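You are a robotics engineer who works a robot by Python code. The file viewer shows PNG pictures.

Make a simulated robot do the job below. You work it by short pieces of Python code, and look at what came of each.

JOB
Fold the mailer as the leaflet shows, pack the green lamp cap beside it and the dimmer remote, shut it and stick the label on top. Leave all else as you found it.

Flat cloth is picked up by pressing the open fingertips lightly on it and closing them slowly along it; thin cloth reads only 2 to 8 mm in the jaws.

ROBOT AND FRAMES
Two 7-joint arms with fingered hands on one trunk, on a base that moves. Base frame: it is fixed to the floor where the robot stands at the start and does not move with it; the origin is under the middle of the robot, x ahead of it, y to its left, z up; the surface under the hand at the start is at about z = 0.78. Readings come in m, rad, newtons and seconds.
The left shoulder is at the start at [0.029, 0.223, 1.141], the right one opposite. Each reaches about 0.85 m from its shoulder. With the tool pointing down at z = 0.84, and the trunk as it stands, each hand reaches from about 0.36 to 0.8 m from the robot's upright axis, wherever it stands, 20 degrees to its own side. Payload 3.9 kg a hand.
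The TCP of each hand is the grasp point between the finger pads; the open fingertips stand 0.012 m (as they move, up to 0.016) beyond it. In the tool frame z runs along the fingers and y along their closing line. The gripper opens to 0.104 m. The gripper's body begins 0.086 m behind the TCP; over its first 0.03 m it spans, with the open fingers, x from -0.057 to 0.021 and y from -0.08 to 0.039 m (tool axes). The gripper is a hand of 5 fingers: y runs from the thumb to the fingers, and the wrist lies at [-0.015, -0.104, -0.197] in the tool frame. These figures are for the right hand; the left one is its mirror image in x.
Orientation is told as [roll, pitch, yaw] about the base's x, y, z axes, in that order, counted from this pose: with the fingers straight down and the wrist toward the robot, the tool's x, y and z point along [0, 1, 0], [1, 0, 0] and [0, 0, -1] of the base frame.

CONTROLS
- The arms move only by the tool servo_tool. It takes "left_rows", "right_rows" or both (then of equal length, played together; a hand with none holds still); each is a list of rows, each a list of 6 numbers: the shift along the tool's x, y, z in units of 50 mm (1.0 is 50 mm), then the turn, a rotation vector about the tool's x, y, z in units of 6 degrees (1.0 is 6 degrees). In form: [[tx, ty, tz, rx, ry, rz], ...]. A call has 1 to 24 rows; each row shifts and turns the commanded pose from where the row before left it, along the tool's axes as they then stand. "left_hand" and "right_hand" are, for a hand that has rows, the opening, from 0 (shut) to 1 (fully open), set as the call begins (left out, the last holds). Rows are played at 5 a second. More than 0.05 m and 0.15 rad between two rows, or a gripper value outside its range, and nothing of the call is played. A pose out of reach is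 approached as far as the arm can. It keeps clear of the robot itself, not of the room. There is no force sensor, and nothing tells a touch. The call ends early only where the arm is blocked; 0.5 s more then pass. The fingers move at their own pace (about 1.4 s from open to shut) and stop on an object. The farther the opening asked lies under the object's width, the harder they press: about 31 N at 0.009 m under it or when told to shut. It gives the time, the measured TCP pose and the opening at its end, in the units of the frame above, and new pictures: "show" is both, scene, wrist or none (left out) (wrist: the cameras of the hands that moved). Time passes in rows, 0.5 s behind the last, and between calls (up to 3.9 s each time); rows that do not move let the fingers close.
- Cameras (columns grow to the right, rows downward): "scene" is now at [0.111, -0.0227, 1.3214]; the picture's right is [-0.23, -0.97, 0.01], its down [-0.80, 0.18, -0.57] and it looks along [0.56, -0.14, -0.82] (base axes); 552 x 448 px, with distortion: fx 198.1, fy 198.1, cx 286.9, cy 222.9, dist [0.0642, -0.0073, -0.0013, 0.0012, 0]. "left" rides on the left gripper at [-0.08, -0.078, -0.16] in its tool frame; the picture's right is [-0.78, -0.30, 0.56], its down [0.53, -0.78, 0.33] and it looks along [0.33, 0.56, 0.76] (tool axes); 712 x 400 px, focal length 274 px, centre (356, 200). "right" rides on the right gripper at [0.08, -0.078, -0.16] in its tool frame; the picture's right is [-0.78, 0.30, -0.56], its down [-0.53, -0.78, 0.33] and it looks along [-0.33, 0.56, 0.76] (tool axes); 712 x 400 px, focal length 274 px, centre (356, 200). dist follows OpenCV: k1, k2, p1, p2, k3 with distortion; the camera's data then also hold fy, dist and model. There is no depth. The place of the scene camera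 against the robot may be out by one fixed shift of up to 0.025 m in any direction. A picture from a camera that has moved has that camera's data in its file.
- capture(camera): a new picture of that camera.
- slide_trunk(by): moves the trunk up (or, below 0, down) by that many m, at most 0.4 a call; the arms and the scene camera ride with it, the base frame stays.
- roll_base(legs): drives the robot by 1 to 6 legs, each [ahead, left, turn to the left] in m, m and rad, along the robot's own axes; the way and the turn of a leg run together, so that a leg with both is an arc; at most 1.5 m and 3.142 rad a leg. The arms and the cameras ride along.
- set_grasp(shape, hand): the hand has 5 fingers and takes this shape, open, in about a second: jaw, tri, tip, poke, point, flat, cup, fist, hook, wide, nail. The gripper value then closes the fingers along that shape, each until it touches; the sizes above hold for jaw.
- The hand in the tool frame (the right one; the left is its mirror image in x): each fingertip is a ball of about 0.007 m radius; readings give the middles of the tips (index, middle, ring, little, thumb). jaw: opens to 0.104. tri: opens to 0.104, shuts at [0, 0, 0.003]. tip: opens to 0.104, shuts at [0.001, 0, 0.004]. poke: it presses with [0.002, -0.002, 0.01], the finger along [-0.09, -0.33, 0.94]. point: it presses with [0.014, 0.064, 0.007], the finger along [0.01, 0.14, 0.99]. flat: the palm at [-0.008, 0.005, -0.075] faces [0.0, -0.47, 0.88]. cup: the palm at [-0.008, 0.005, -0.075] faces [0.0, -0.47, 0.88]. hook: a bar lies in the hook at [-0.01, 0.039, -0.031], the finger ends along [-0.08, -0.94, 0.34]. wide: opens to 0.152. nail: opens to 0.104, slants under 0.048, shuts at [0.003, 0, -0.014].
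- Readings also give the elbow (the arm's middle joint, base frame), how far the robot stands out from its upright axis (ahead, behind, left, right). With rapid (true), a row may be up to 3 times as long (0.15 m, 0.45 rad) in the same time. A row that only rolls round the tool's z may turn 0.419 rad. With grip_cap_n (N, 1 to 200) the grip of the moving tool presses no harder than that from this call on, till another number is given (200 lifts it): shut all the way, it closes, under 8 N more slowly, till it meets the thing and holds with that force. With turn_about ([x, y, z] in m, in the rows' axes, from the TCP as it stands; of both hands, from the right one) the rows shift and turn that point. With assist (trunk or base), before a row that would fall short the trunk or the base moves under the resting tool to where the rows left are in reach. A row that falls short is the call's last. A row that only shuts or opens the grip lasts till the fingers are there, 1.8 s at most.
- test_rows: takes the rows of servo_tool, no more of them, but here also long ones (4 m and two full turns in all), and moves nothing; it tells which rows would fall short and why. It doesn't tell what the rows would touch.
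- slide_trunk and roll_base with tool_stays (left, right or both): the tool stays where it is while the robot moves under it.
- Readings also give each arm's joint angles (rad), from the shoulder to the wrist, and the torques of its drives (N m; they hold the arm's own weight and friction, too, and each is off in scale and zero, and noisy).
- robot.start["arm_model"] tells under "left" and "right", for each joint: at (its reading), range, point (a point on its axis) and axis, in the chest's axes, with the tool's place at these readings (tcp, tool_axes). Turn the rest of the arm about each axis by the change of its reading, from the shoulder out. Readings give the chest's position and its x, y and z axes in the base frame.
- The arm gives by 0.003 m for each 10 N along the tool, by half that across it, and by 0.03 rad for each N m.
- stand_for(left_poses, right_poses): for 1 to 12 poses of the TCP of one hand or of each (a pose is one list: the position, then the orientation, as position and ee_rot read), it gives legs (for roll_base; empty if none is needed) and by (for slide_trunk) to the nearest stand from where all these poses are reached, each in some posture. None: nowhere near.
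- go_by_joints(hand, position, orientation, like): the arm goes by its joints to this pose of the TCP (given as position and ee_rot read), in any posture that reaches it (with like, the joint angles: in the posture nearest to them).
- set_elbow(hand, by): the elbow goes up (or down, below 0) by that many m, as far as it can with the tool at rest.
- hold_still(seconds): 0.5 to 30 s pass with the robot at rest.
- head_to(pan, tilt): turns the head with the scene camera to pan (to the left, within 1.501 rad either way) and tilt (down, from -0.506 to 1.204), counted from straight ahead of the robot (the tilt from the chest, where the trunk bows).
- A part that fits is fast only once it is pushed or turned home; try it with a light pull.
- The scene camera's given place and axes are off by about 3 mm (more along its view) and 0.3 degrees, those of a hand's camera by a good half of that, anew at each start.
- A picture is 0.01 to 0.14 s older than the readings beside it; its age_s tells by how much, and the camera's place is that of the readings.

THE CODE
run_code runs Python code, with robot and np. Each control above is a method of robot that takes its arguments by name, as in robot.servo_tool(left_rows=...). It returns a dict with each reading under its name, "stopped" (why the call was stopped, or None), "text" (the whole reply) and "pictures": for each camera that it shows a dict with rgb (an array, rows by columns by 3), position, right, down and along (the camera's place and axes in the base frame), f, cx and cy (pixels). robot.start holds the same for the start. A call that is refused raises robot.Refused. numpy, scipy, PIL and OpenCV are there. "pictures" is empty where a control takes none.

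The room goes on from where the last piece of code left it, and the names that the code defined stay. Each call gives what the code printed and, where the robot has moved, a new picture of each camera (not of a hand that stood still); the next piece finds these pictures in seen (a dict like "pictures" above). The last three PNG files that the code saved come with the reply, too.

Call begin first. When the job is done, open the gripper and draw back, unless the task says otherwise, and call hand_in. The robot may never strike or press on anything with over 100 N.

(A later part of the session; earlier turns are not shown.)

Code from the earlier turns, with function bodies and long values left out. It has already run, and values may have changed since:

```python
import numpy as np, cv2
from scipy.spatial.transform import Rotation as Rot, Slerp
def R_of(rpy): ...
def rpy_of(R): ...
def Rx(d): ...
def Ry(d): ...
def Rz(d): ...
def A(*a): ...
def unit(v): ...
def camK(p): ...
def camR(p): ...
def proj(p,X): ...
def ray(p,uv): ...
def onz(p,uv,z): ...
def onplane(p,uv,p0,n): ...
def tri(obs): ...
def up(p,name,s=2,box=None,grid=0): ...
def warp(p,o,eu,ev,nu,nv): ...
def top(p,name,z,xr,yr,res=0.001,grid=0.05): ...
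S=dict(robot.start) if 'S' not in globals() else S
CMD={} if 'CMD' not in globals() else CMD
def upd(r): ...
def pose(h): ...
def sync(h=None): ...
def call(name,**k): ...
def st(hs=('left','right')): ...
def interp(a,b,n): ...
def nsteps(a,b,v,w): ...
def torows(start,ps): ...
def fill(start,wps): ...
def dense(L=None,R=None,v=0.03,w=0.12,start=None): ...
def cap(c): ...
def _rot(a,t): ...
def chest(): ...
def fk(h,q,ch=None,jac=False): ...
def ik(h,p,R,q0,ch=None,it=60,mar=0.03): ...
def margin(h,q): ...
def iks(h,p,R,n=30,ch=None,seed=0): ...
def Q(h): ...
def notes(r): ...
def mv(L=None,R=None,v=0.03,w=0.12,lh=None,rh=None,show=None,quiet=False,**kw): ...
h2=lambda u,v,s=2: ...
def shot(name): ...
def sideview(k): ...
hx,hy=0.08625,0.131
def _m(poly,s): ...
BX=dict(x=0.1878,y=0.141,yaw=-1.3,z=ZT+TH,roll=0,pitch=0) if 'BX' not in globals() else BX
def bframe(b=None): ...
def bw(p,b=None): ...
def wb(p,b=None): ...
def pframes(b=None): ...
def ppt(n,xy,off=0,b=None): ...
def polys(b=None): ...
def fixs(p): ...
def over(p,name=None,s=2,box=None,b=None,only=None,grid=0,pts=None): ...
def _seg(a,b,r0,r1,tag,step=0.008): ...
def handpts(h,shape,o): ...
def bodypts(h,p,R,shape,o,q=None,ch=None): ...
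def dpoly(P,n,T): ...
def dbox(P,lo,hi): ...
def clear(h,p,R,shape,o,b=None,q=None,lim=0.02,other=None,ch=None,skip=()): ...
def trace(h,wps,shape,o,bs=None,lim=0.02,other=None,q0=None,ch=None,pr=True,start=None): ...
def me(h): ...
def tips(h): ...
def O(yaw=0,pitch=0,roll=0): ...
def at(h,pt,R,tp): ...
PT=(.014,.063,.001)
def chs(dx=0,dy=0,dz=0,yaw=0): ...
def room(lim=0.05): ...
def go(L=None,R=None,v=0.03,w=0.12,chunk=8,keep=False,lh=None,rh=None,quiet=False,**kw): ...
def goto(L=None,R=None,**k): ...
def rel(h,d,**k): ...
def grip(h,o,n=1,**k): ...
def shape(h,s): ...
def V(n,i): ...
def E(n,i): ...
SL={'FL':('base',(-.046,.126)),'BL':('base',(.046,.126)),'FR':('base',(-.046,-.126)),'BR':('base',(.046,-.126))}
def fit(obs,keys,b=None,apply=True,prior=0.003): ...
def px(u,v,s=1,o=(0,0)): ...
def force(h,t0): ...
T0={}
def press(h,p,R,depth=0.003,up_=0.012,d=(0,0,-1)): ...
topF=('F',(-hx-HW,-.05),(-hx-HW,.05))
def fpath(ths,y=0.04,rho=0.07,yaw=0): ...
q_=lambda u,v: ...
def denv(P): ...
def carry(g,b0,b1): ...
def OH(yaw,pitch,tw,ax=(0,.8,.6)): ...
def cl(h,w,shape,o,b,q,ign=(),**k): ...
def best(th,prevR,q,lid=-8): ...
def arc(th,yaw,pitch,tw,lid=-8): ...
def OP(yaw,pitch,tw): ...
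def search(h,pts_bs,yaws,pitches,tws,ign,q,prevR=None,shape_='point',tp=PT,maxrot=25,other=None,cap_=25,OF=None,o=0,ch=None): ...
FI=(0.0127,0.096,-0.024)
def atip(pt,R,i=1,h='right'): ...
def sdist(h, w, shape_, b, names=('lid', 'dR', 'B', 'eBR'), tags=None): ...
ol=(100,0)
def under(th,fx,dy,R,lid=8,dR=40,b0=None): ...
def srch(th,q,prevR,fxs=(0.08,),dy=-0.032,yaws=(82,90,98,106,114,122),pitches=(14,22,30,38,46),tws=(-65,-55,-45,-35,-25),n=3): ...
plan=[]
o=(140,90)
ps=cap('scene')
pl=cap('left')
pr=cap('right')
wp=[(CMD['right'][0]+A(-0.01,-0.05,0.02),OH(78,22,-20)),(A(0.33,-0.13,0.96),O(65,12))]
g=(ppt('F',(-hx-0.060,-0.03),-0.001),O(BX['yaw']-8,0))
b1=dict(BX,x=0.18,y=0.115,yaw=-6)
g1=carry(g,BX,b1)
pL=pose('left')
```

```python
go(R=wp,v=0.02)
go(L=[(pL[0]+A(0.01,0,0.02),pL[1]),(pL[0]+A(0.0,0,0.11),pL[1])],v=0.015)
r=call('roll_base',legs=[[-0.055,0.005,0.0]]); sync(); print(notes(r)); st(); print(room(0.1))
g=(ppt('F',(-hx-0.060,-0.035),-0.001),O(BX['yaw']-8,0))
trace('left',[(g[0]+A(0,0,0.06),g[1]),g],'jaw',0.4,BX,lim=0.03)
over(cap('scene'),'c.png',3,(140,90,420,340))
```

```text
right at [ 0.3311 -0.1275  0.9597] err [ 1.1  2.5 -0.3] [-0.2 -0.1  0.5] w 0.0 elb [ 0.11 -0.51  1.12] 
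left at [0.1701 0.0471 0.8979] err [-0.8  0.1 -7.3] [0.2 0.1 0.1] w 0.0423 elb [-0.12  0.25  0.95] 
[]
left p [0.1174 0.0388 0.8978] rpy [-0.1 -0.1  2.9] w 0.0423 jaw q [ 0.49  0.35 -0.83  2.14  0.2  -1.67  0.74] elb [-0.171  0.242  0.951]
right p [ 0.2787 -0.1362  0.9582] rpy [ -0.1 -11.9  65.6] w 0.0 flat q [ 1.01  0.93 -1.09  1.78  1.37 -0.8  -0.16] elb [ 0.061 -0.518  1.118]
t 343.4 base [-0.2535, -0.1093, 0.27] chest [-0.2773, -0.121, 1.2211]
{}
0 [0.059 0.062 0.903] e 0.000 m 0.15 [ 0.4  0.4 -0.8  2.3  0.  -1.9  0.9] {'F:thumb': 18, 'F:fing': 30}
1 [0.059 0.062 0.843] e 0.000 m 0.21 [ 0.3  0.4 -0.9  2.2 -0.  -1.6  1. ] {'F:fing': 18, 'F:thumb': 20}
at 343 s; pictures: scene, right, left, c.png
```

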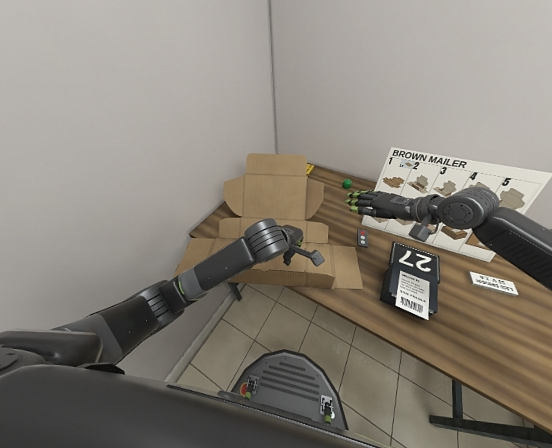

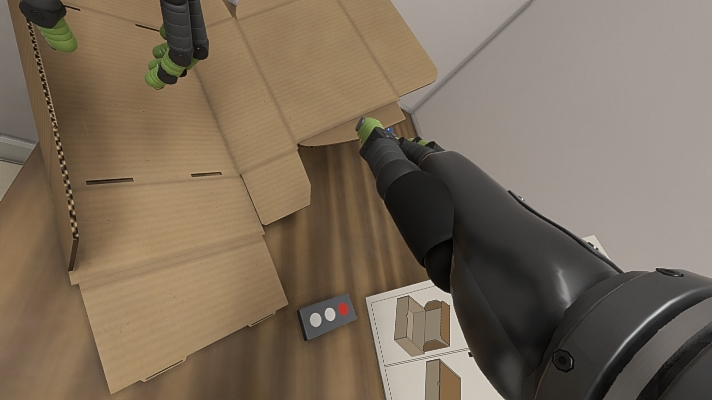

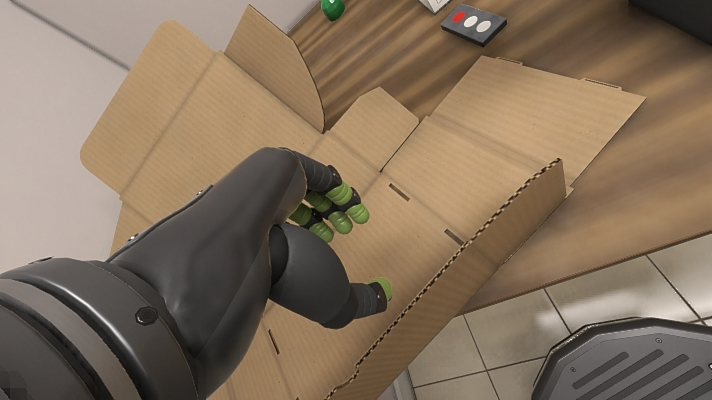

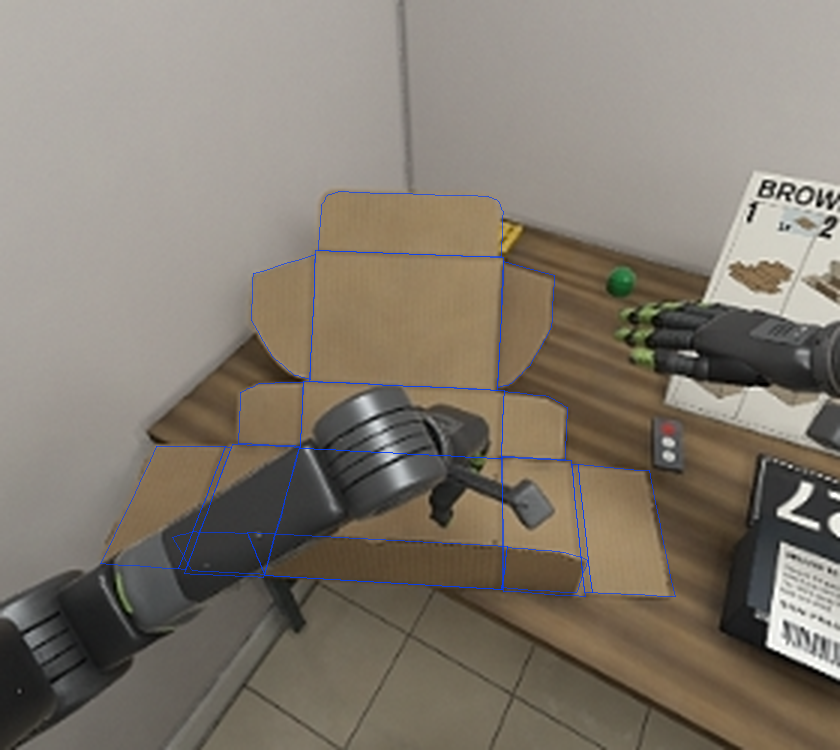

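```python
goto(L=[(g[0]+A(0,0,0.06),g[1]),g],v=0.02,chunk=4)
r=grip('left',0,3,grip_cap_n=28)
b1=dict(BX,x=0.18,y=0.125,yaw=-2); g1=carry(g,BX,b1); gm=carry(g,BX,dict(BX,x=0.155,y=0.12,yaw=13))
go(L=[(g[0]+A(0.004,0,0.008),g[1]),(gm[0]+A(0,0,0.01),gm[1]),(g1[0]+A(0,0,0.01),g1[1])],v=0.006,w=0.03,chunk=8)
over(cap('right'),'a.png',1.5,b=b1)
```

```text
left at [0.0589 0.0624 0.8427] err [ 0.4  0.1 -0.2] [ 0.2  0.2 -0. ] w 0.0423 elb [-0.25  0.25  0.93] 
left at [0.0942 0.0937 0.8527] err [-1.4  0.8 -0.2] [-0.1  0.3  0.4] w 0.0001 elb [-0.23  0.31  0.98]
at 353 s; pictures: scene, left, a.png
```

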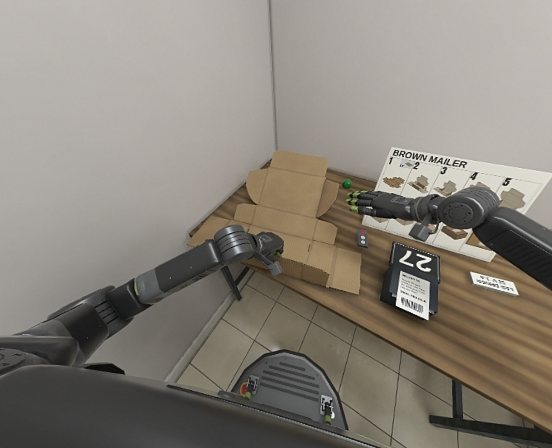

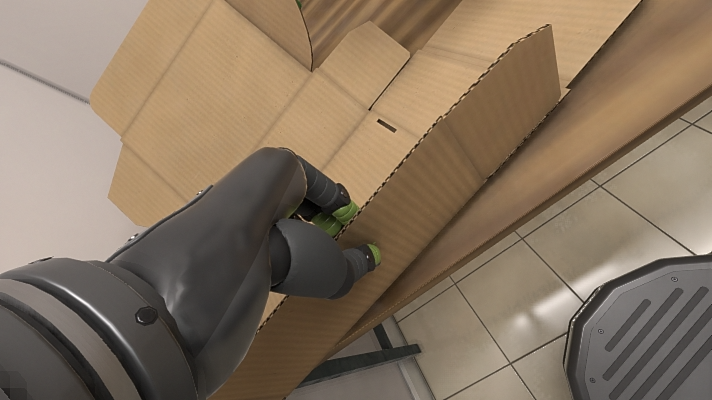

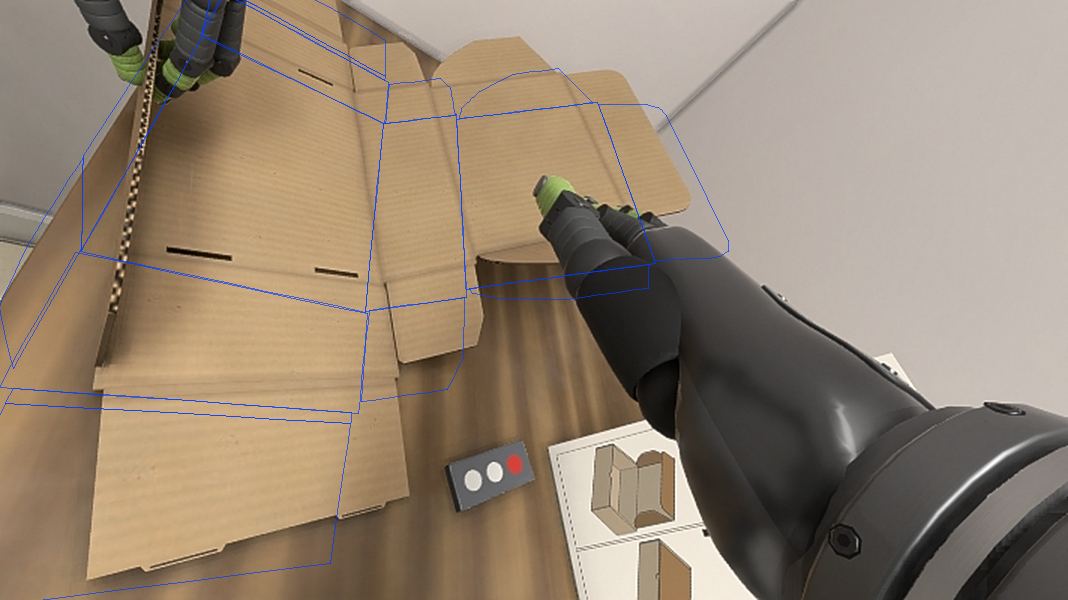

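```python
p,R=CMD['left']
go(L=[(p+A(-0.003,-0.003,0.002),Rz(-12)@R)],keep=True,v=0.004,w=0.03,chunk=3)
p,R=CMD['left']
go(L=[(p+A(0,0,-0.011),R)],keep=True,v=0.004,quiet=True)
grip('left',0.15,2); grip('left',0.4,3)
go(L=[(pose('left')[0]+A(0,0,0.03),pose('left')[1]),(pose('left')[0]+A(0.01,0,0.07),O(-8))],v=0.015,chunk=3)
pr=cap('right'); pl=cap('left'); up(pr,'a.png',1.5)
```

```text
left at [0.0923 0.0902 0.8555] err [-0.3  0.3  0.6] [-0.1 -0.   0.3] w 0.0001 elb [-0.23  0.32  0.99] 
left at [0.1025 0.0905 0.915 ] err [ 1.   0.7 -0.3] [-0.4 -0.1  0.1] w 0.0409 elb [-0.2   0.32  0.99]
at 362 s; pictures: scene, left, a.png
```

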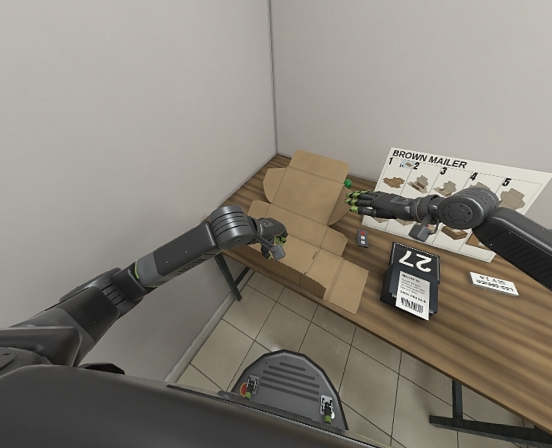

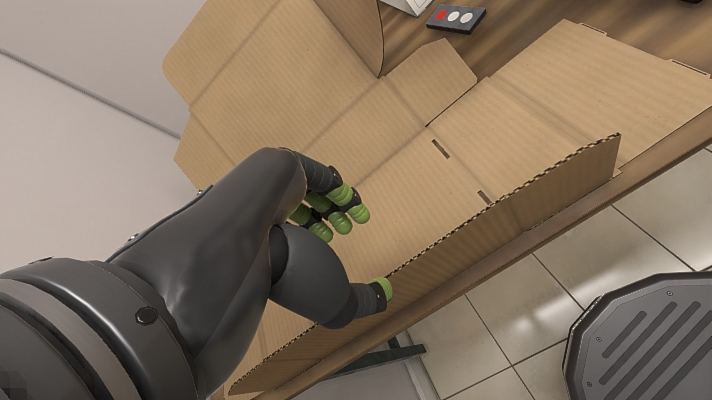

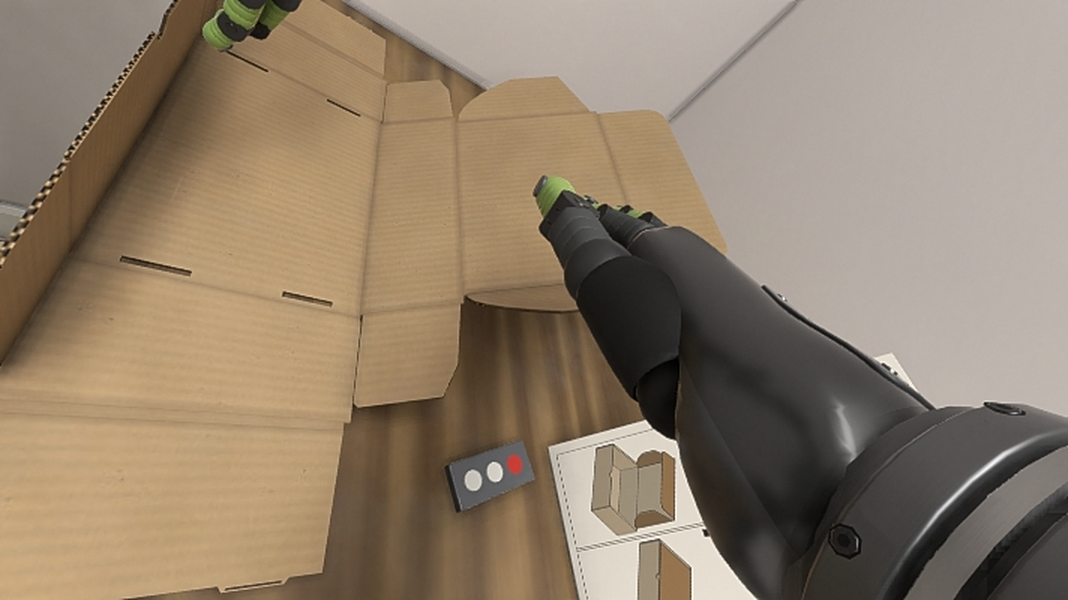

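```python
k=1.5
fit([(pr,SL['FR'],px(156,266,k)),(pr,SL['BR'],px(307,298,k)),(pr,SL['BL'],px(344,107,k)),(pr,V('iR',2),px(323,572,k)),(pr,V('eBR',2),px(444,396,k)),(pr,V('dL',4),px(557,77,k)),(pr,V('lid',2),px(596,112,k)),(pr,topF,px(80,140,k)),(pl,SL['BR'],(440,148)),(pl,V('eBR',2),(444,39)),(pl,V('dR',0),(378,77)),(pl,E('dR',2),(380,20)),(pl,topF,(540,175)),(pl,V('dL',4),(174,158))],['x','y','yaw','B','lid','dR','F'],dict(BX,x=0.175,y=0.12,yaw=-4))
rel('left',(0.06,-0.02,0.0),quiet=True)
r=call('roll_base',legs=[[0.045,-0.005,0.0]],tool_stays='both'); sync(); print(notes(r),S['robot x, y, heading'])
hold=(bw((-0.028,-0.09,0.0115)),O(BX['yaw'],-3))
qL,e=ik('left',*hold,Q('left')); oth=bodypts('left',*hold,'jaw',0.2,qL); print(qL,e)
for th in (100,115,125,130): print(th,clear('left',*hold,'jaw',0.2,dict(BX,B=th,lid=5),qL))
def behind(th,R,rho,y,tp):
    b=dict(BX,B=th,lid=0 if th<90 else 4,tuck=0); pt=ppt('B',(hx+rho,y),-0.0105,b); return at('right',pt,R,tp),b
def srch(th,q,prevR,shape_,tp,OF,rhos,y,yaws,pitches,tws,n=1,maxrot=24):
    out=[]
    for rho in rhos:
     for yaw in yaws:
      for pitch in pitches:
       for tw in tws:
        R=OF(yaw,pitch,tw); dr=0 if prevR is None else np.degrees(np.linalg.norm(Rot.from_matrix(R@prevR.T).as_rotvec()))
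        if dr>maxrot: continue
        w,b=behind(th,R,rho,y,tp); s=sdist('right',w,shape_,b)
        if min(list(s.values())+[9])<-6: continue
        qq,e=ik('right',*w,q)
        if e>1e-3 or margin('right',qq)<0.15: continue
        c=clear('right',*w,shape_,0,b,qq,0.03,oth,skip=('lid','dR','B','eBR'))
        out.append((min([v+(20 if k in('B:fing','lid:fing') else 8) for k,v in s.items()]+list(c.values())+[20])-dr*0.05,(rho,yaw,pitch,tw),qq,w,s,c,b))
    out.sort(key=lambda x:-x[0])
    for r_ in out[:n]: print(th,r_[1],r_[3][0].round(3),r_[2].round(1),r_[4],r_[5])
    return out
for th in (42,90,125):
    srch(th,Q('right'),None,'flat',FI,OH,(0.11,),-0.1,(70,80,90,100,110),(10,20,30,40),(-70,-55,-40,-25),n=2)
    srch(th,Q('right'),None,'point',PT,OP,(0.075,0.11),-0.1,(80,95,110,125),(10,25,40,55),(-60,-30,0,30),n=2)
```

```text
fit {'x': 0.176, 'y': 0.121, 'yaw': -2.2, 'B': 35.5, 'lid': 3.3, 'dR': 43.5, 'F': 91.8} res px [0.3 0.6 1.2 1.6 0.8 0.2 0.5 3.3 0.6 0.5 1.3 0.  0.9 0.3]
[] [-0.2078, -0.1054, 0.268]
[ 0.3973  0.4138 -0.9682  1.963   0.1603 -1.3744  0.7549] 1.726847525589221e-06
100 {'base:fing': 0, 'base:thumb': 2, 'F:thumb': 16, 'table:fing': 2, 'table:thumb': 5}
115 {'base:fing': 0, 'base:thumb': 2, 'F:thumb': 16, 'dR:cam': 10, 'table:fing': 2, 'table:thumb': 5}
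125 {'base:fing': 0, 'base:thumb': 2, 'F:thumb': 16, 'lid:fing': 11, 'lid:palm': 8, 'lid:wrist': -6, 'lid:fore': 10, 'tuck:wrist': -20, 'tuck:fore': -5, 'dR:palm': 19, 'dR:wrist': 16, 'dR:cam': 5, 'table:fing': 2, 'table:thumb': 5}
130 {'base:fing': 0, 'base:thumb': 2, 'F:thumb': 16, 'B:fing': 15, 'lid:fing': 1, 'lid:palm': -2, 'lid:wrist': -21, 'lid:thumb': 16, 'lid:cam': 2, 'lid:fore': 0, 'tuck:wrist': -46, 'tuck:cam': 2, 'tuck:fore': -31, 'dR:fing': 16, 'dR:palm': 13, 'dR:wrist': 11, 'dR:cam': -1, 'table:fing': 2, 'table:thumb': 5}
42 (0.11, 100, 30, -40) [ 0.417 -0.042  0.806] [ 0.9  0.2 -0.8  0.4  2.1 -1.2 -2.6] {'lid:fing': -2, 'dR:fing': 2, 'B:fing': 16, 'B:thumb': 17, 'eBR:thumb': 10} {'table:cam': 24, 'block:cam': 29, 'plate:cam': 22}
42 (0.11, 100, 20, -25) [ 0.404 -0.055  0.805] [ 1.   0.3 -1.   0.6  2.  -1.1 -2.1] {'lid:fing': 0, 'dR:fing': 0, 'dR:thumb': 13, 'B:fing': 16, 'B:thumb': 15, 'eBR:thumb': 6} {}
42 (0.11, 95, 40, 30) [ 0.336 -0.037  0.811] [ 0.8  0.4 -0.9  0.7  2.3 -1.1 -1.3] {'lid:fing': -4, 'lid:thumb': 10, 'dR:fing': -3, 'dR:palm': 20, 'dR:thumb': 4, 'B:fing': 16, 'B:thumb': 16, 'eBR:thumb': 7} {'table:curl': 29}
42 (0.075, 95, 40, 0) [ 0.339 -0.032  0.786] [ 0.8  0.2 -0.8  0.4  2.3 -1.2 -2. ] {'lid:fing': -3, 'lid:thumb': 15, 'dR:fing': -2, 'dR:thumb': 15, 'B:fing': -5, 'B:thumb': 5, 'eBR:fing': -5, 'eBR:palm': 10, 'eBR:thumb': -1} {'table:curl': 25, 'table:thumb': 25, 'block:cam': -3, 'block:fore': 16, 'remote:wrist': 24, 'plate:wrist': 29}
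90 (0.11, 110, 10, -70) [ 0.362 -0.015  0.908] [ 0.9  0.6 -1.1  1.3  1.9 -0.9 -2.4] {'lid:fing': 1, 'dR:fing': 12, 'B:fing': 16} {}
90 (0.11, 110, 10, -55) [ 0.359 -0.025  0.891] [ 1.   0.6 -1.1  1.3  1.8 -0.9 -2.2] {'lid:fing': 3, 'dR:fing': 12, 'B:fing': 16, 'eBR:thumb': 20} {}
90 (0.075, 125, 10, -30) [ 0.331 -0.001  0.855] [ 1.2  0.  -1.2  0.3  1.9 -1.6 -2.3] {'lid:fing': 6, 'dR:fing': 14, 'B:fing': 1, 'eBR:fing': 19} {}
90 (0.075, 125, 10, 0) [ 0.316 -0.026  0.848] [ 1.1  0.2 -1.2  0.7  1.9 -1.4 -1.7] {'lid:fing': 6, 'lid:thumb': 20, 'dR:fing': 14, 'dR:thumb': 20, 'B:fing': 1, 'B:thumb': 20, 'eBR:fing': 19} {}
125 (0.11, 80, 10, -70) [ 0.268 -0.055  0.895] [ 0.9  0.8 -1.4  2.   0.4 -0.5 -0.7] {'lid:fing': 3, 'dR:fing': 8, 'dR:thumb': 10, 'B:fing': 16, 'eBR:thumb': 19} {'other:fing': 15}
125 (0.11, 90, 10, -70) [ 0.28  -0.042  0.895] [ 1.   0.8 -1.5  1.9  0.9 -0.4 -1.1] {'lid:fing': 3, 'dR:fing': 10, 'dR:thumb': 16, 'B:fing': 16, 'eBR:thumb': 14} {'other:fing': 15}
125 (0.075, 80, 10, -60) [ 0.274 -0.02   0.861] [ 1.   0.6 -1.3  1.6  1.6 -0.8 -1.6] {'lid:fing': 6, 'dR:fing': 12, 'B:fing': 1, 'B:thumb': 19, 'eBR:fing': 16, 'eBR:thumb': 19} {'other:fing': 30}
125 (0.075, 80, 10, -30) [ 0.255 -0.038  0.847] [ 0.9  0.7 -1.3  1.7  1.5 -0.7 -1. ] {'lid:fing': 6, 'lid:thumb': 16, 'dR:fing': 12, 'dR:thumb': 16, 'B:fing': 1, 'B:thumb': 13, 'eBR:fing': 16, 'eBR:thumb': 13} {'other:fing': 30}
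at 365 s; pictures: scene, left
```

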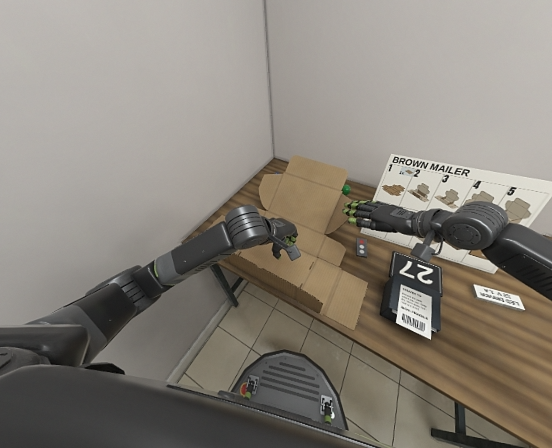

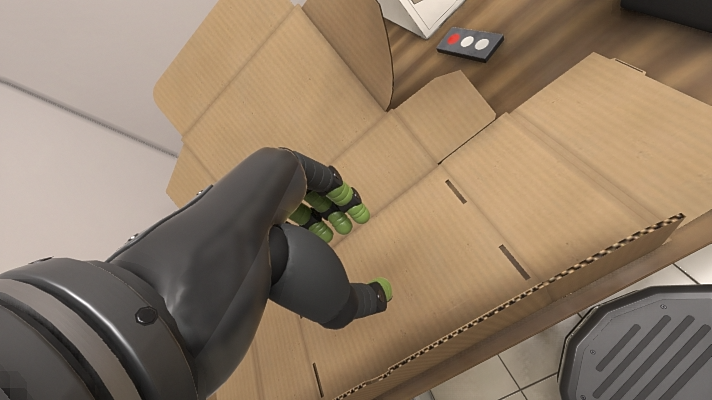

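```python
hold=(bw((-0.024,-0.09,0.0115)),O(BX['yaw'],6))
qL,e=ik('left',*hold,Q('left')); oth=bodypts('left',*hold,'jaw',0.2,qL)
for th in (115,122): print(th,clear('left',*hold,'jaw',0.2,dict(BX,B=th,lid=5),qL))
FIa=(0.0115,0.093,-0.021)
def behind(th,R,rho,y,off=-0.0105):
    b=dict(BX,B=th,lid=0 if th<90 else 4,tuck=0); pt=ppt('B',(hx+rho,y),off,b); return at('right',pt,R,FIa),b
RE=OH(90,20,-30)
ent=[behind(37,OH(80,15,-20),0.135,-0.23,0.03),behind(37,OH(84,18,-25),0.125,-0.2,-0.02),behind(37,RE,0.122,-0.102,-0.022)]
arcs=[behind(45,OH(93,20,-35),0.12,-0.102),behind(60,OH(100,17,-45),0.12,-0.102),behind(75,OH(106,13,-52),0.12,-0.102),behind(90,OH(108,10,-57),0.12,-0.102),behind(105,OH(104,10,-62),0.12,-0.102),behind(115,OH(100,10,-65),0.12,-0.102),behind(122,OH(97,10,-66),0.12,-0.102)]
q=trace('right',[w for w,b in ent],'flat',0,BX,lim=0.025,other=oth)
for w,b in arcs:
    q,e=ik('right',*w,q); print(b['B'],w[0].round(3),'e %.3f'%e,q.round(1),sdist('right',w,'flat',b),clear('right',*w,'flat',0,b,q,0.03,oth,skip=('lid','dR','B','eBR')))
```

```text
115 {'base:fing': 2, 'base:thumb': 0, 'F:palm': 20, 'F:wrist': 12, 'F:thumb': 7, 'table:fing': 5, 'table:thumb': 2}
122 {'base:fing': 2, 'base:thumb': 0, 'F:palm': 20, 'F:wrist': 12, 'F:thumb': 7, 'lid:palm': 18, 'dR:cam': 15, 'table:fing': 5, 'table:thumb': 2}
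0 [ 0.364 -0.202  0.852] e 0.000 m 0.60 [ 0.8  0.9 -1.   1.4  1.9 -0.7 -1.4] {'dR:fing': 10}
1 [ 0.399 -0.169  0.805] e 0.000 m 0.87 [ 0.8  0.7 -0.9  1.1  2.  -0.8 -1.8] {'block:cam': 8}
2 [ 0.415 -0.064  0.802] e 0.000 m 0.79 [ 0.9  0.4 -0.9  0.8  2.  -0.8 -2. ] {'block:cam': 2, 'eBR:thumb': 10, 'lid:fing': 3, 'dR:fing': 3, 'dR:thumb': 15, 'B:thumb': 17, 'lid:thumb': 20}
45 [ 0.405 -0.059  0.828] e 0.000 [ 0.9  0.5 -1.   1.   2.  -0.8 -2. ] {'lid:fing': -5, 'dR:fing': -5, 'dR:thumb': 10, 'B:thumb': 18, 'eBR:thumb': 10} {'block:cam': 17}
60 [ 0.399 -0.048  0.862] e 0.000 [ 0.9  0.5 -1.   1.1  1.9 -0.9 -2.1] {'lid:fing': -3, 'dR:fing': -2, 'dR:thumb': 16, 'eBR:thumb': 18} {}
75 [ 0.381 -0.036  0.889] e 0.000 [ 0.9  0.5 -1.   1.2  1.9 -0.9 -2.2] {'lid:fing': -3, 'dR:fing': 2} {}
90 [ 0.354 -0.029  0.904] e 0.000 [ 0.9  0.6 -1.   1.4  1.8 -0.9 -2.1] {'lid:fing': -1, 'dR:fing': 7} {}
105 [ 0.321 -0.031  0.908] e 0.000 [ 0.9  0.7 -1.1  1.6  1.7 -0.7 -2. ] {'lid:fing': -1, 'dR:fing': 8} {}
115 [ 0.298 -0.034  0.906] e 0.000 [ 0.8  0.7 -1.1  1.7  1.5 -0.6 -1.8] {'lid:fing': 0, 'dR:fing': 8} {}
122 [ 0.282 -0.037  0.901] e 0.000 [ 0.8  0.8 -1.2  1.8  1.3 -0.6 -1.6] {'lid:fing': 0, 'dR:fing': 8, 'dR:thumb': 18} {'other:fing': 21}
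at 365 s; pictures: none, as the robot has not moved
```

```python
res=[]
for rho in (0.125,0.14):
 for yaw in (80,88,96):
  for pitch in (8,14,20):
   for tw in (-35,-25,-15):
    R=OH(yaw,pitch,tw); q=Q('right'); c={}; ok=True
    for y,off in ((-0.22,-0.02),(-0.18,-0.02),(-0.14,-0.02),(-0.102,-0.018)):
        w,b=behind(37,R,rho,y,off); q,e=ik('right',*w,q); ok&=e<1e-3
        for k_,v in clear('right',*w,'flat',0,BX,q,0.04).items():
            v=v+(14 if k_.startswith(('lid','dR','eBR','B:')) else 0); c[k_]=min(v,c.get(k_,99))
    if ok: res.append((min(c.values()),rho,yaw,pitch,tw,dict(sorted(c.items(),key=lambda x:x[1])[:5])))
res.sort(key=lambda x:-x[0])
for r_ in res[:6]: print(r_)
```

```text
(16, 0.14, 96, 20, -15, {'lid:fing': 16, 'dR:fing': 16, 'dR:thumb': 24, 'leaflet:fing': 33, 'lid:thumb': 33})
(15, 0.125, 96, 20, -25, {'lid:fing': 15, 'dR:fing': 15, 'block:cam': 26, 'dR:thumb': 28, 'eBR:thumb': 31})
(15, 0.125, 96, 20, -15, {'lid:fing': 15, 'dR:fing': 15, 'dR:thumb': 24, 'eBR:thumb': 31, 'block:cam': 32})
(15, 0.14, 96, 20, -25, {'lid:fing': 15, 'dR:fing': 16, 'dR:thumb': 28, 'lid:thumb': 35, 'dR:palm': 45})
(14, 0.125, 96, 20, -35, {'lid:fing': 14, 'dR:fing': 14, 'block:cam': 25, 'eBR:thumb': 32, 'dR:thumb': 32})
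(14, 0.14, 88, 20, -25, {'lid:fing': 14, 'dR:fing': 14, 'block:cam': 18, 'dR:thumb': 23, 'lid:thumb': 31})
at 365 s; pictures: none, as the robot has not moved
```

```python
RE=OH(96,20,-25)
ent=[behind(37,OH(88,15,-20),0.14,-0.245,0.035),behind(37,RE,0.127,-0.235,-0.024),behind(37,RE,0.125,-0.102,-0.024)]
q=trace('right',[w for w,b in ent],'flat',0,BX,lim=0.025,other=oth)
grip('left',0.2,2)
goto(L=[(hold[0]+A(0,0,0.1),hold[1])],quiet=True)
press('left',*hold,depth=0.008)
```

```text
0 [ 0.376 -0.213  0.859] e 0.000 m 0.61 [ 0.8  0.9 -1.   1.3  2.  -0.9 -1.6] {'dR:fing': 17}
1 [ 0.418 -0.194  0.8  ] e 0.000 m 0.58 [ 0.9  0.5 -0.9  0.6  2.1 -1.2 -2.2] {}
2 [ 0.421 -0.061  0.799] e 0.000 m 0.44 [ 1.   0.3 -0.9  0.5  2.  -1.1 -2.1] {'lid:fing': 7, 'dR:fing': 7, 'eBR:thumb': 18, 'B:thumb': 23, 'lid:thumb': 22, 'dR:thumb': 18}
left at [0.148  0.0298 0.7953] err [-0.6 -2.2  8.8] [-0.3 -0.  -0.1] w 0.0231 elb [-0.19  0.27  0.94] 
left pressing at [0.148  0.0298 0.7953] tips z [0.793  0.793  0.7975 0.8088 0.7916] F [-5.4  1.9 17.6]
at 372 s; pictures: scene, left
```

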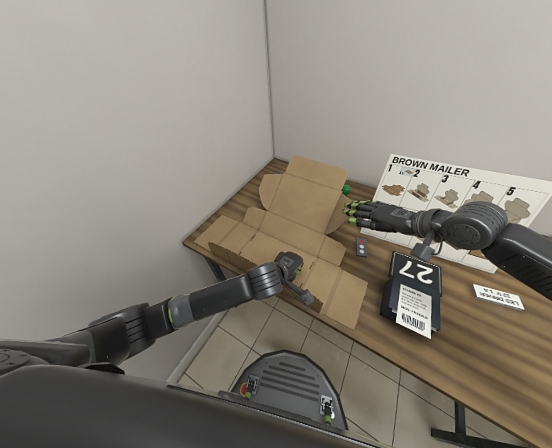

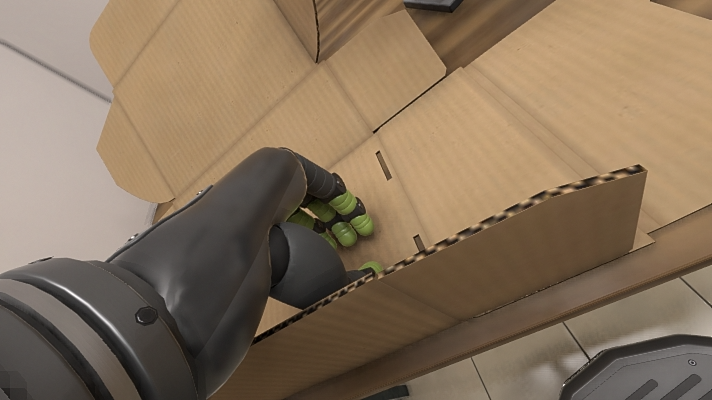

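```python
goto(R=[ent[0][0],ent[1][0]],v=0.015,chunk=4)
go(R=[ent[2][0]],v=0.012,keep=True); print(tips('right')[:2])
pa=cap('right')
arcs=[behind(45,OH(97,20,-32),0.122,-0.102),behind(60,OH(101,17,-44),0.12,-0.102),behind(75,OH(106,13,-52),0.12,-0.102),behind(90,OH(108,10,-57),0.12,-0.102),behind(105,OH(104,10,-62),0.12,-0.102),behind(115,OH(100,10,-65),0.12,-0.102),behind(122,OH(97,10,-66),0.12,-0.102)]
go(R=[w for w,b in arcs[:3]],v=0.007,w=0.05,chunk=24,keep=True); print(force('left',T0['left']))
up(pa,'a.png',1.5,(150,0,650,300)); over(cap('scene'),'c.png',3,(160,100,440,340),b=arcs[2][1])
```

```text
right at [ 0.4198 -0.1951  0.8012] err [ 1.9 -1.4  1.3] [ 0.1 -0.1  0.3] w 0.0 elb [ 0.13 -0.4   1.05] {'right:leaflet': 44}
right at [ 0.4217 -0.0589  0.7966] err [ 0.3  1.8 -2.1] [-0.2  0.3 -0.3] w 0.0 elb [ 0.14 -0.31  1.05] {'right:leaflet': 42}
[[0.3742 0.0146 0.8379]
 [0.3894 0.0304 0.8492]]
right at [ 0.3834 -0.0353  0.8862] err [ 2.6  1.  -2.4] [ 0.1  0.1 -0.4] w 0.0 elb [ 0.13 -0.4   1.05] 
[-5.4635  2.1437 20.6273]
at 387 s; pictures: scene, right, a.png, c.png
```

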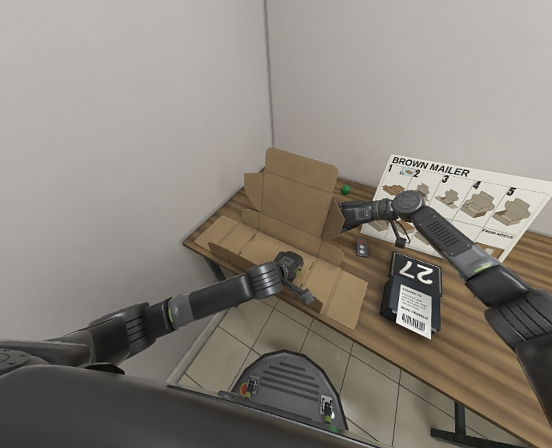

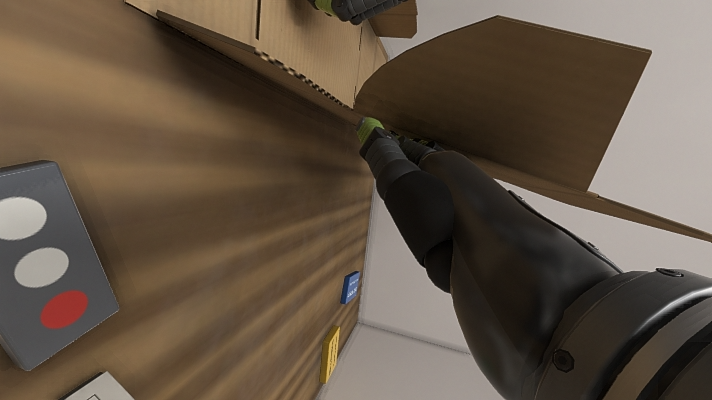

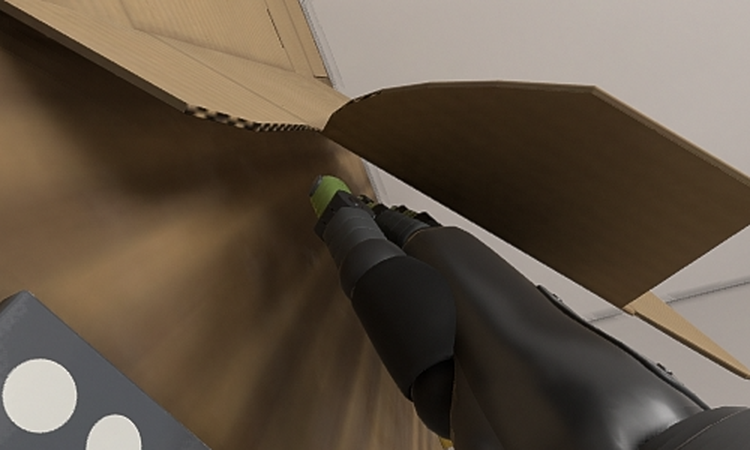

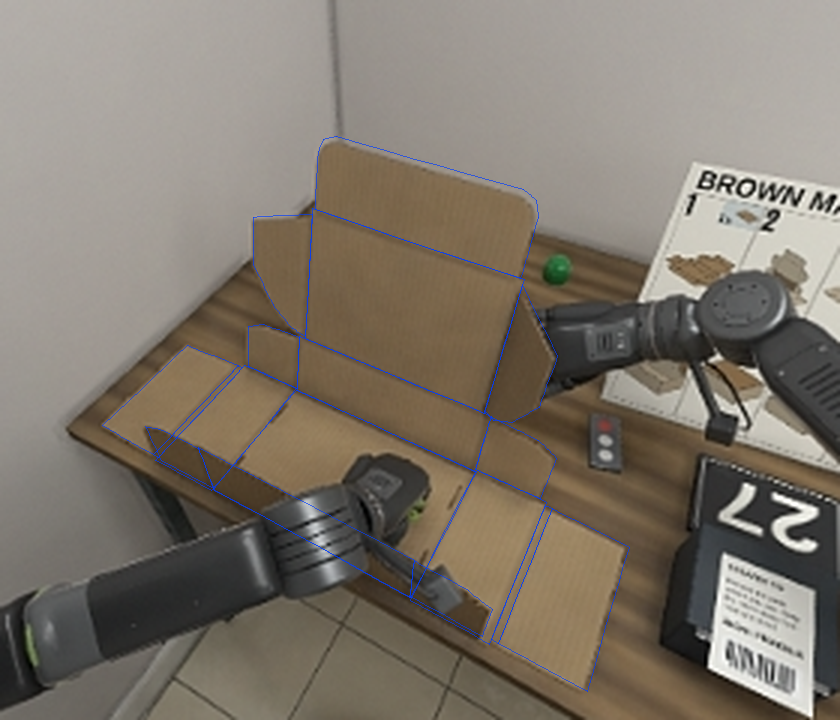

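```python
go(R=[w for w,b in arcs[3:]],v=0.007,w=0.05,chunk=24,keep=True); print(force('left',T0['left']))
call('hold_still',seconds=1.0)
pa=cap('scene'); pb=cap('right')
go(R=[w for w,b in arcs[-2:0:-1]],v=0.012,w=0.08,chunk=24,keep=True)
over(pa,'a.png',3,(160,130,440,370),b=arcs[-1][1]); ps=cap('scene'); over(ps,'c.png',3,(160,100,440,340),b=dict(BX,B=90,lid=0))
```

```text
right at [ 0.281  -0.0337  0.9013] err [-0.9  3.   0. ] [-0.2  0.3 -0.2] w 0.0 elb [ 0.09 -0.48  1.05] 
[-3.7432  2.3719 19.2881]
right at [ 0.3975 -0.0454  0.8597] err [-1.4  2.1 -1.4] [ 0.2  0.1 -0.1] w 0.0 elb [ 0.13 -0.39  1.05]
at 395 s; pictures: scene, right, a.png, c.png
```

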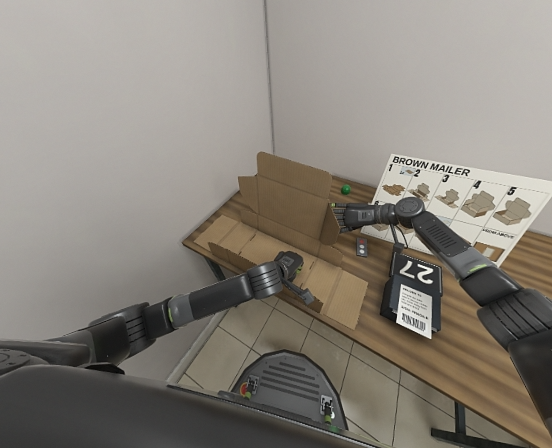

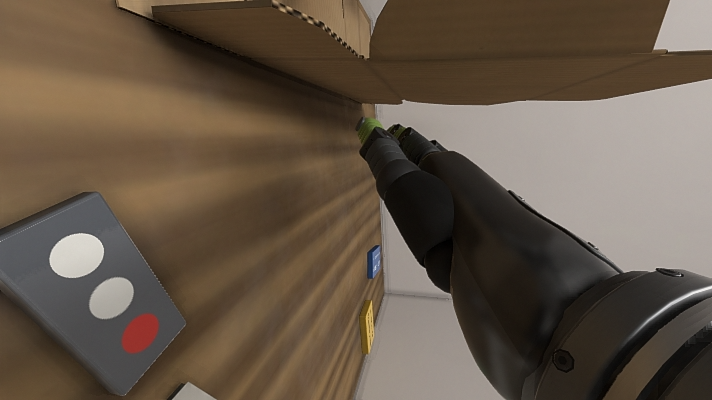

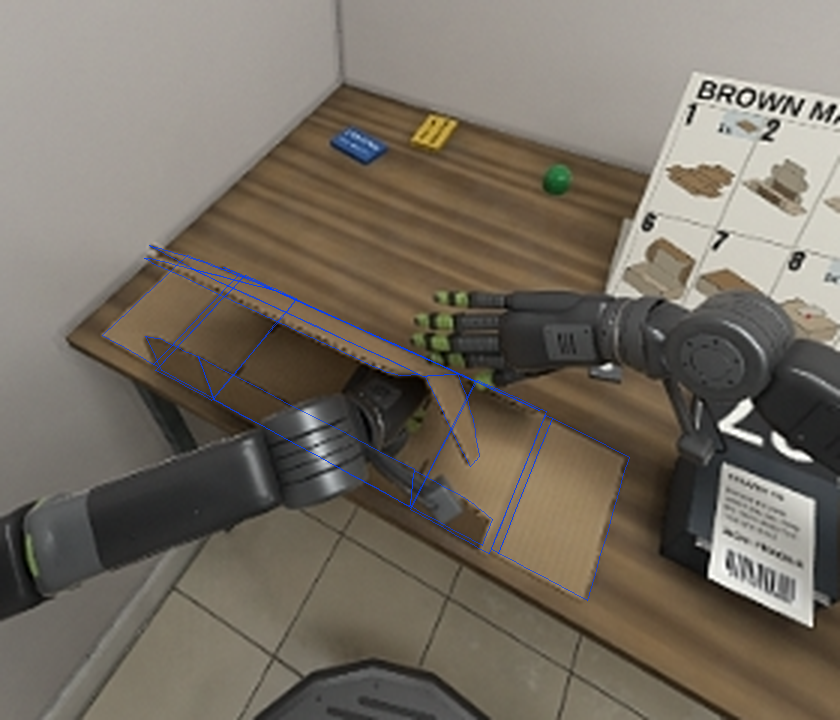

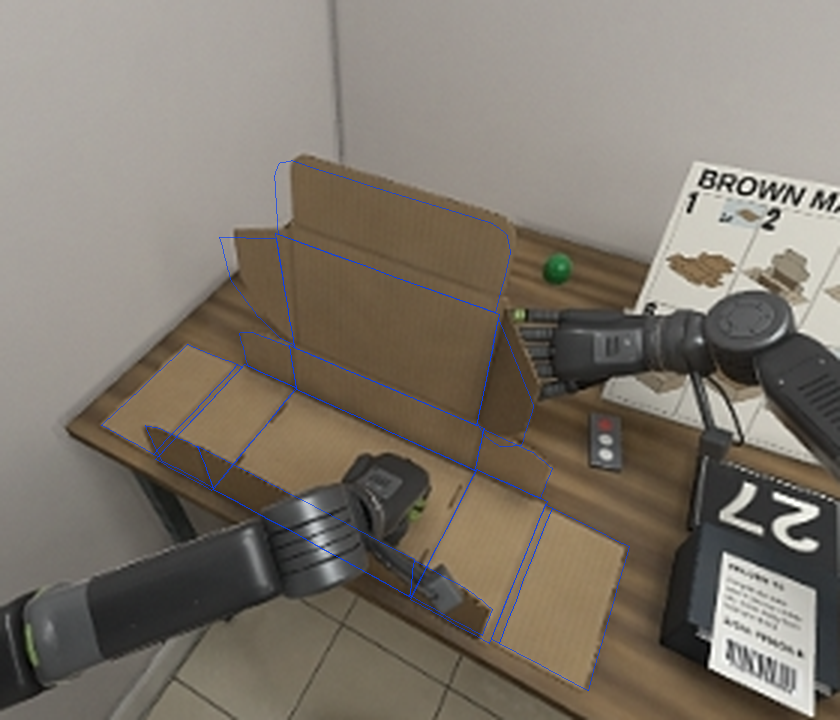

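```python
pr=cap('right'); pl=cap('left'); o=(160,100)
fit([(ps,V('dL',4),px(235,230,3,o)),(ps,V('lid',1),px(505,301,3,o)),(pr,V('dR',0),(370,59)),(pr,V('eBR',1),(153,8)),(pr,V('lid',1),(662,52)),(pr,V('eBR',2),(272,4))],['B','lid','dR'],dict(BX,B=85,lid=0))
over(pl,'a.png',1.5); over(pr,'b.png',2,(100,0,712,160))
```

```text
fit {'B': 83.4, 'lid': 0.0, 'dR': 43.7} res px [1.3 2.6 0.9 5.2 1.6 1.4]
at 395 s; pictures: a.png, b.png
```

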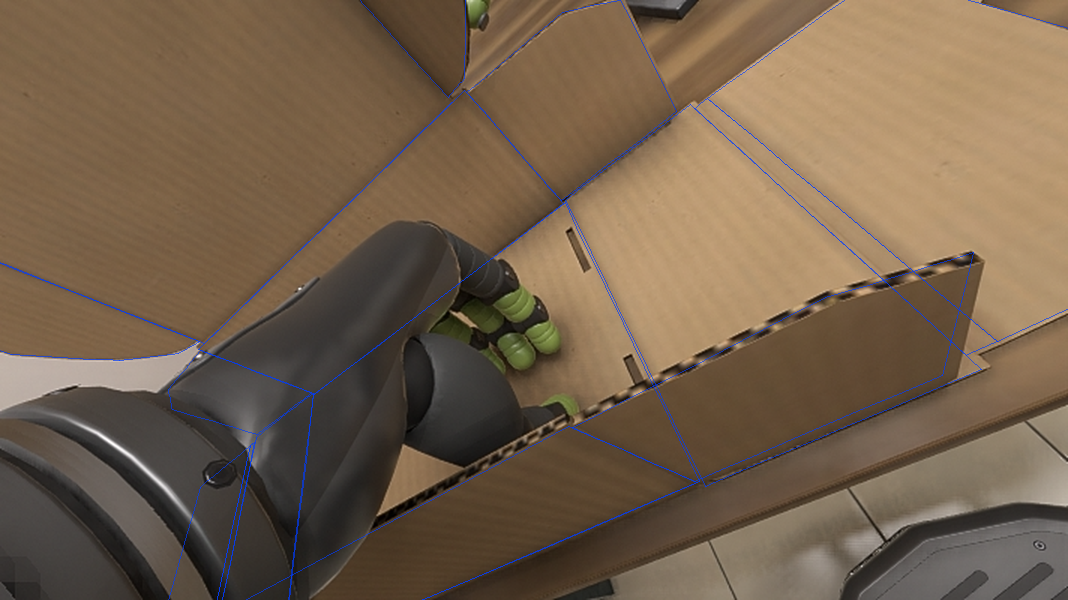

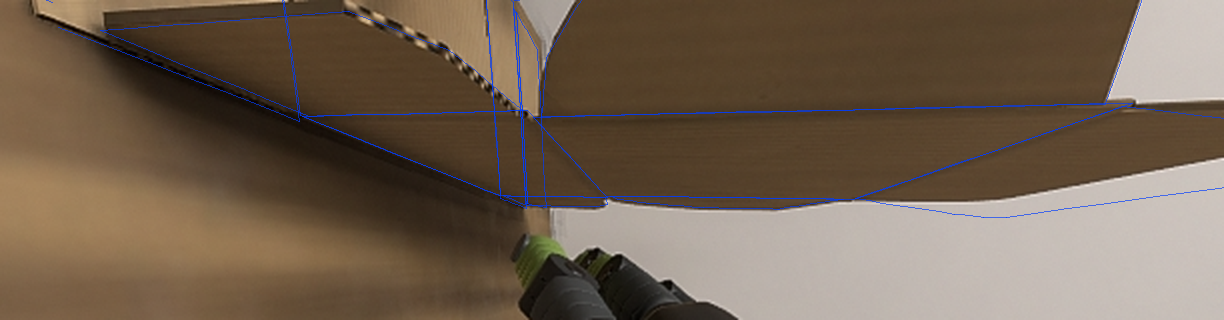

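```python
last=behind(128,OH(95,10,-66),0.12,-0.102)
print(clear('right',*last[0],'flat',0,last[1],None,0.03,me('left')))
go(R=[w for w,b in arcs[2:]]+[last[0]],v=0.009,w=0.06,chunk=24,keep=True)
call('hold_still',seconds=1.0)
go(R=[w for w,b in arcs[-1:0:-1]],v=0.012,w=0.08,chunk=24,keep=True)
pl=cap('left'); over(pl,'a.png',1.5,b=dict(BX,B=90)); ps=cap('scene'); over(ps,'c.png',3,(160,100,440,340),b=dict(BX,B=90,lid=0))
```

```text
{'B:fing': 28, 'lid:fing': 0, 'lid:thumb': 24, 'eBR:thumb': 26, 'dR:fing': 9, 'dR:thumb': 17, 'other:fing': 8}
right at [ 0.2686 -0.0368  0.8932] err [-0.4  2.2 -1.8] [ 0.4  0.  -0.4] w 0.0958 elb [ 0.09 -0.48  1.05] 
right at [ 0.3979 -0.0461  0.8608] err [-1.   1.4 -0.3] [-0.  -0.2 -0.3] w 0.0958 elb [ 0.13 -0.39  1.05]
at 405 s; pictures: scene, right, a.png, c.png
```

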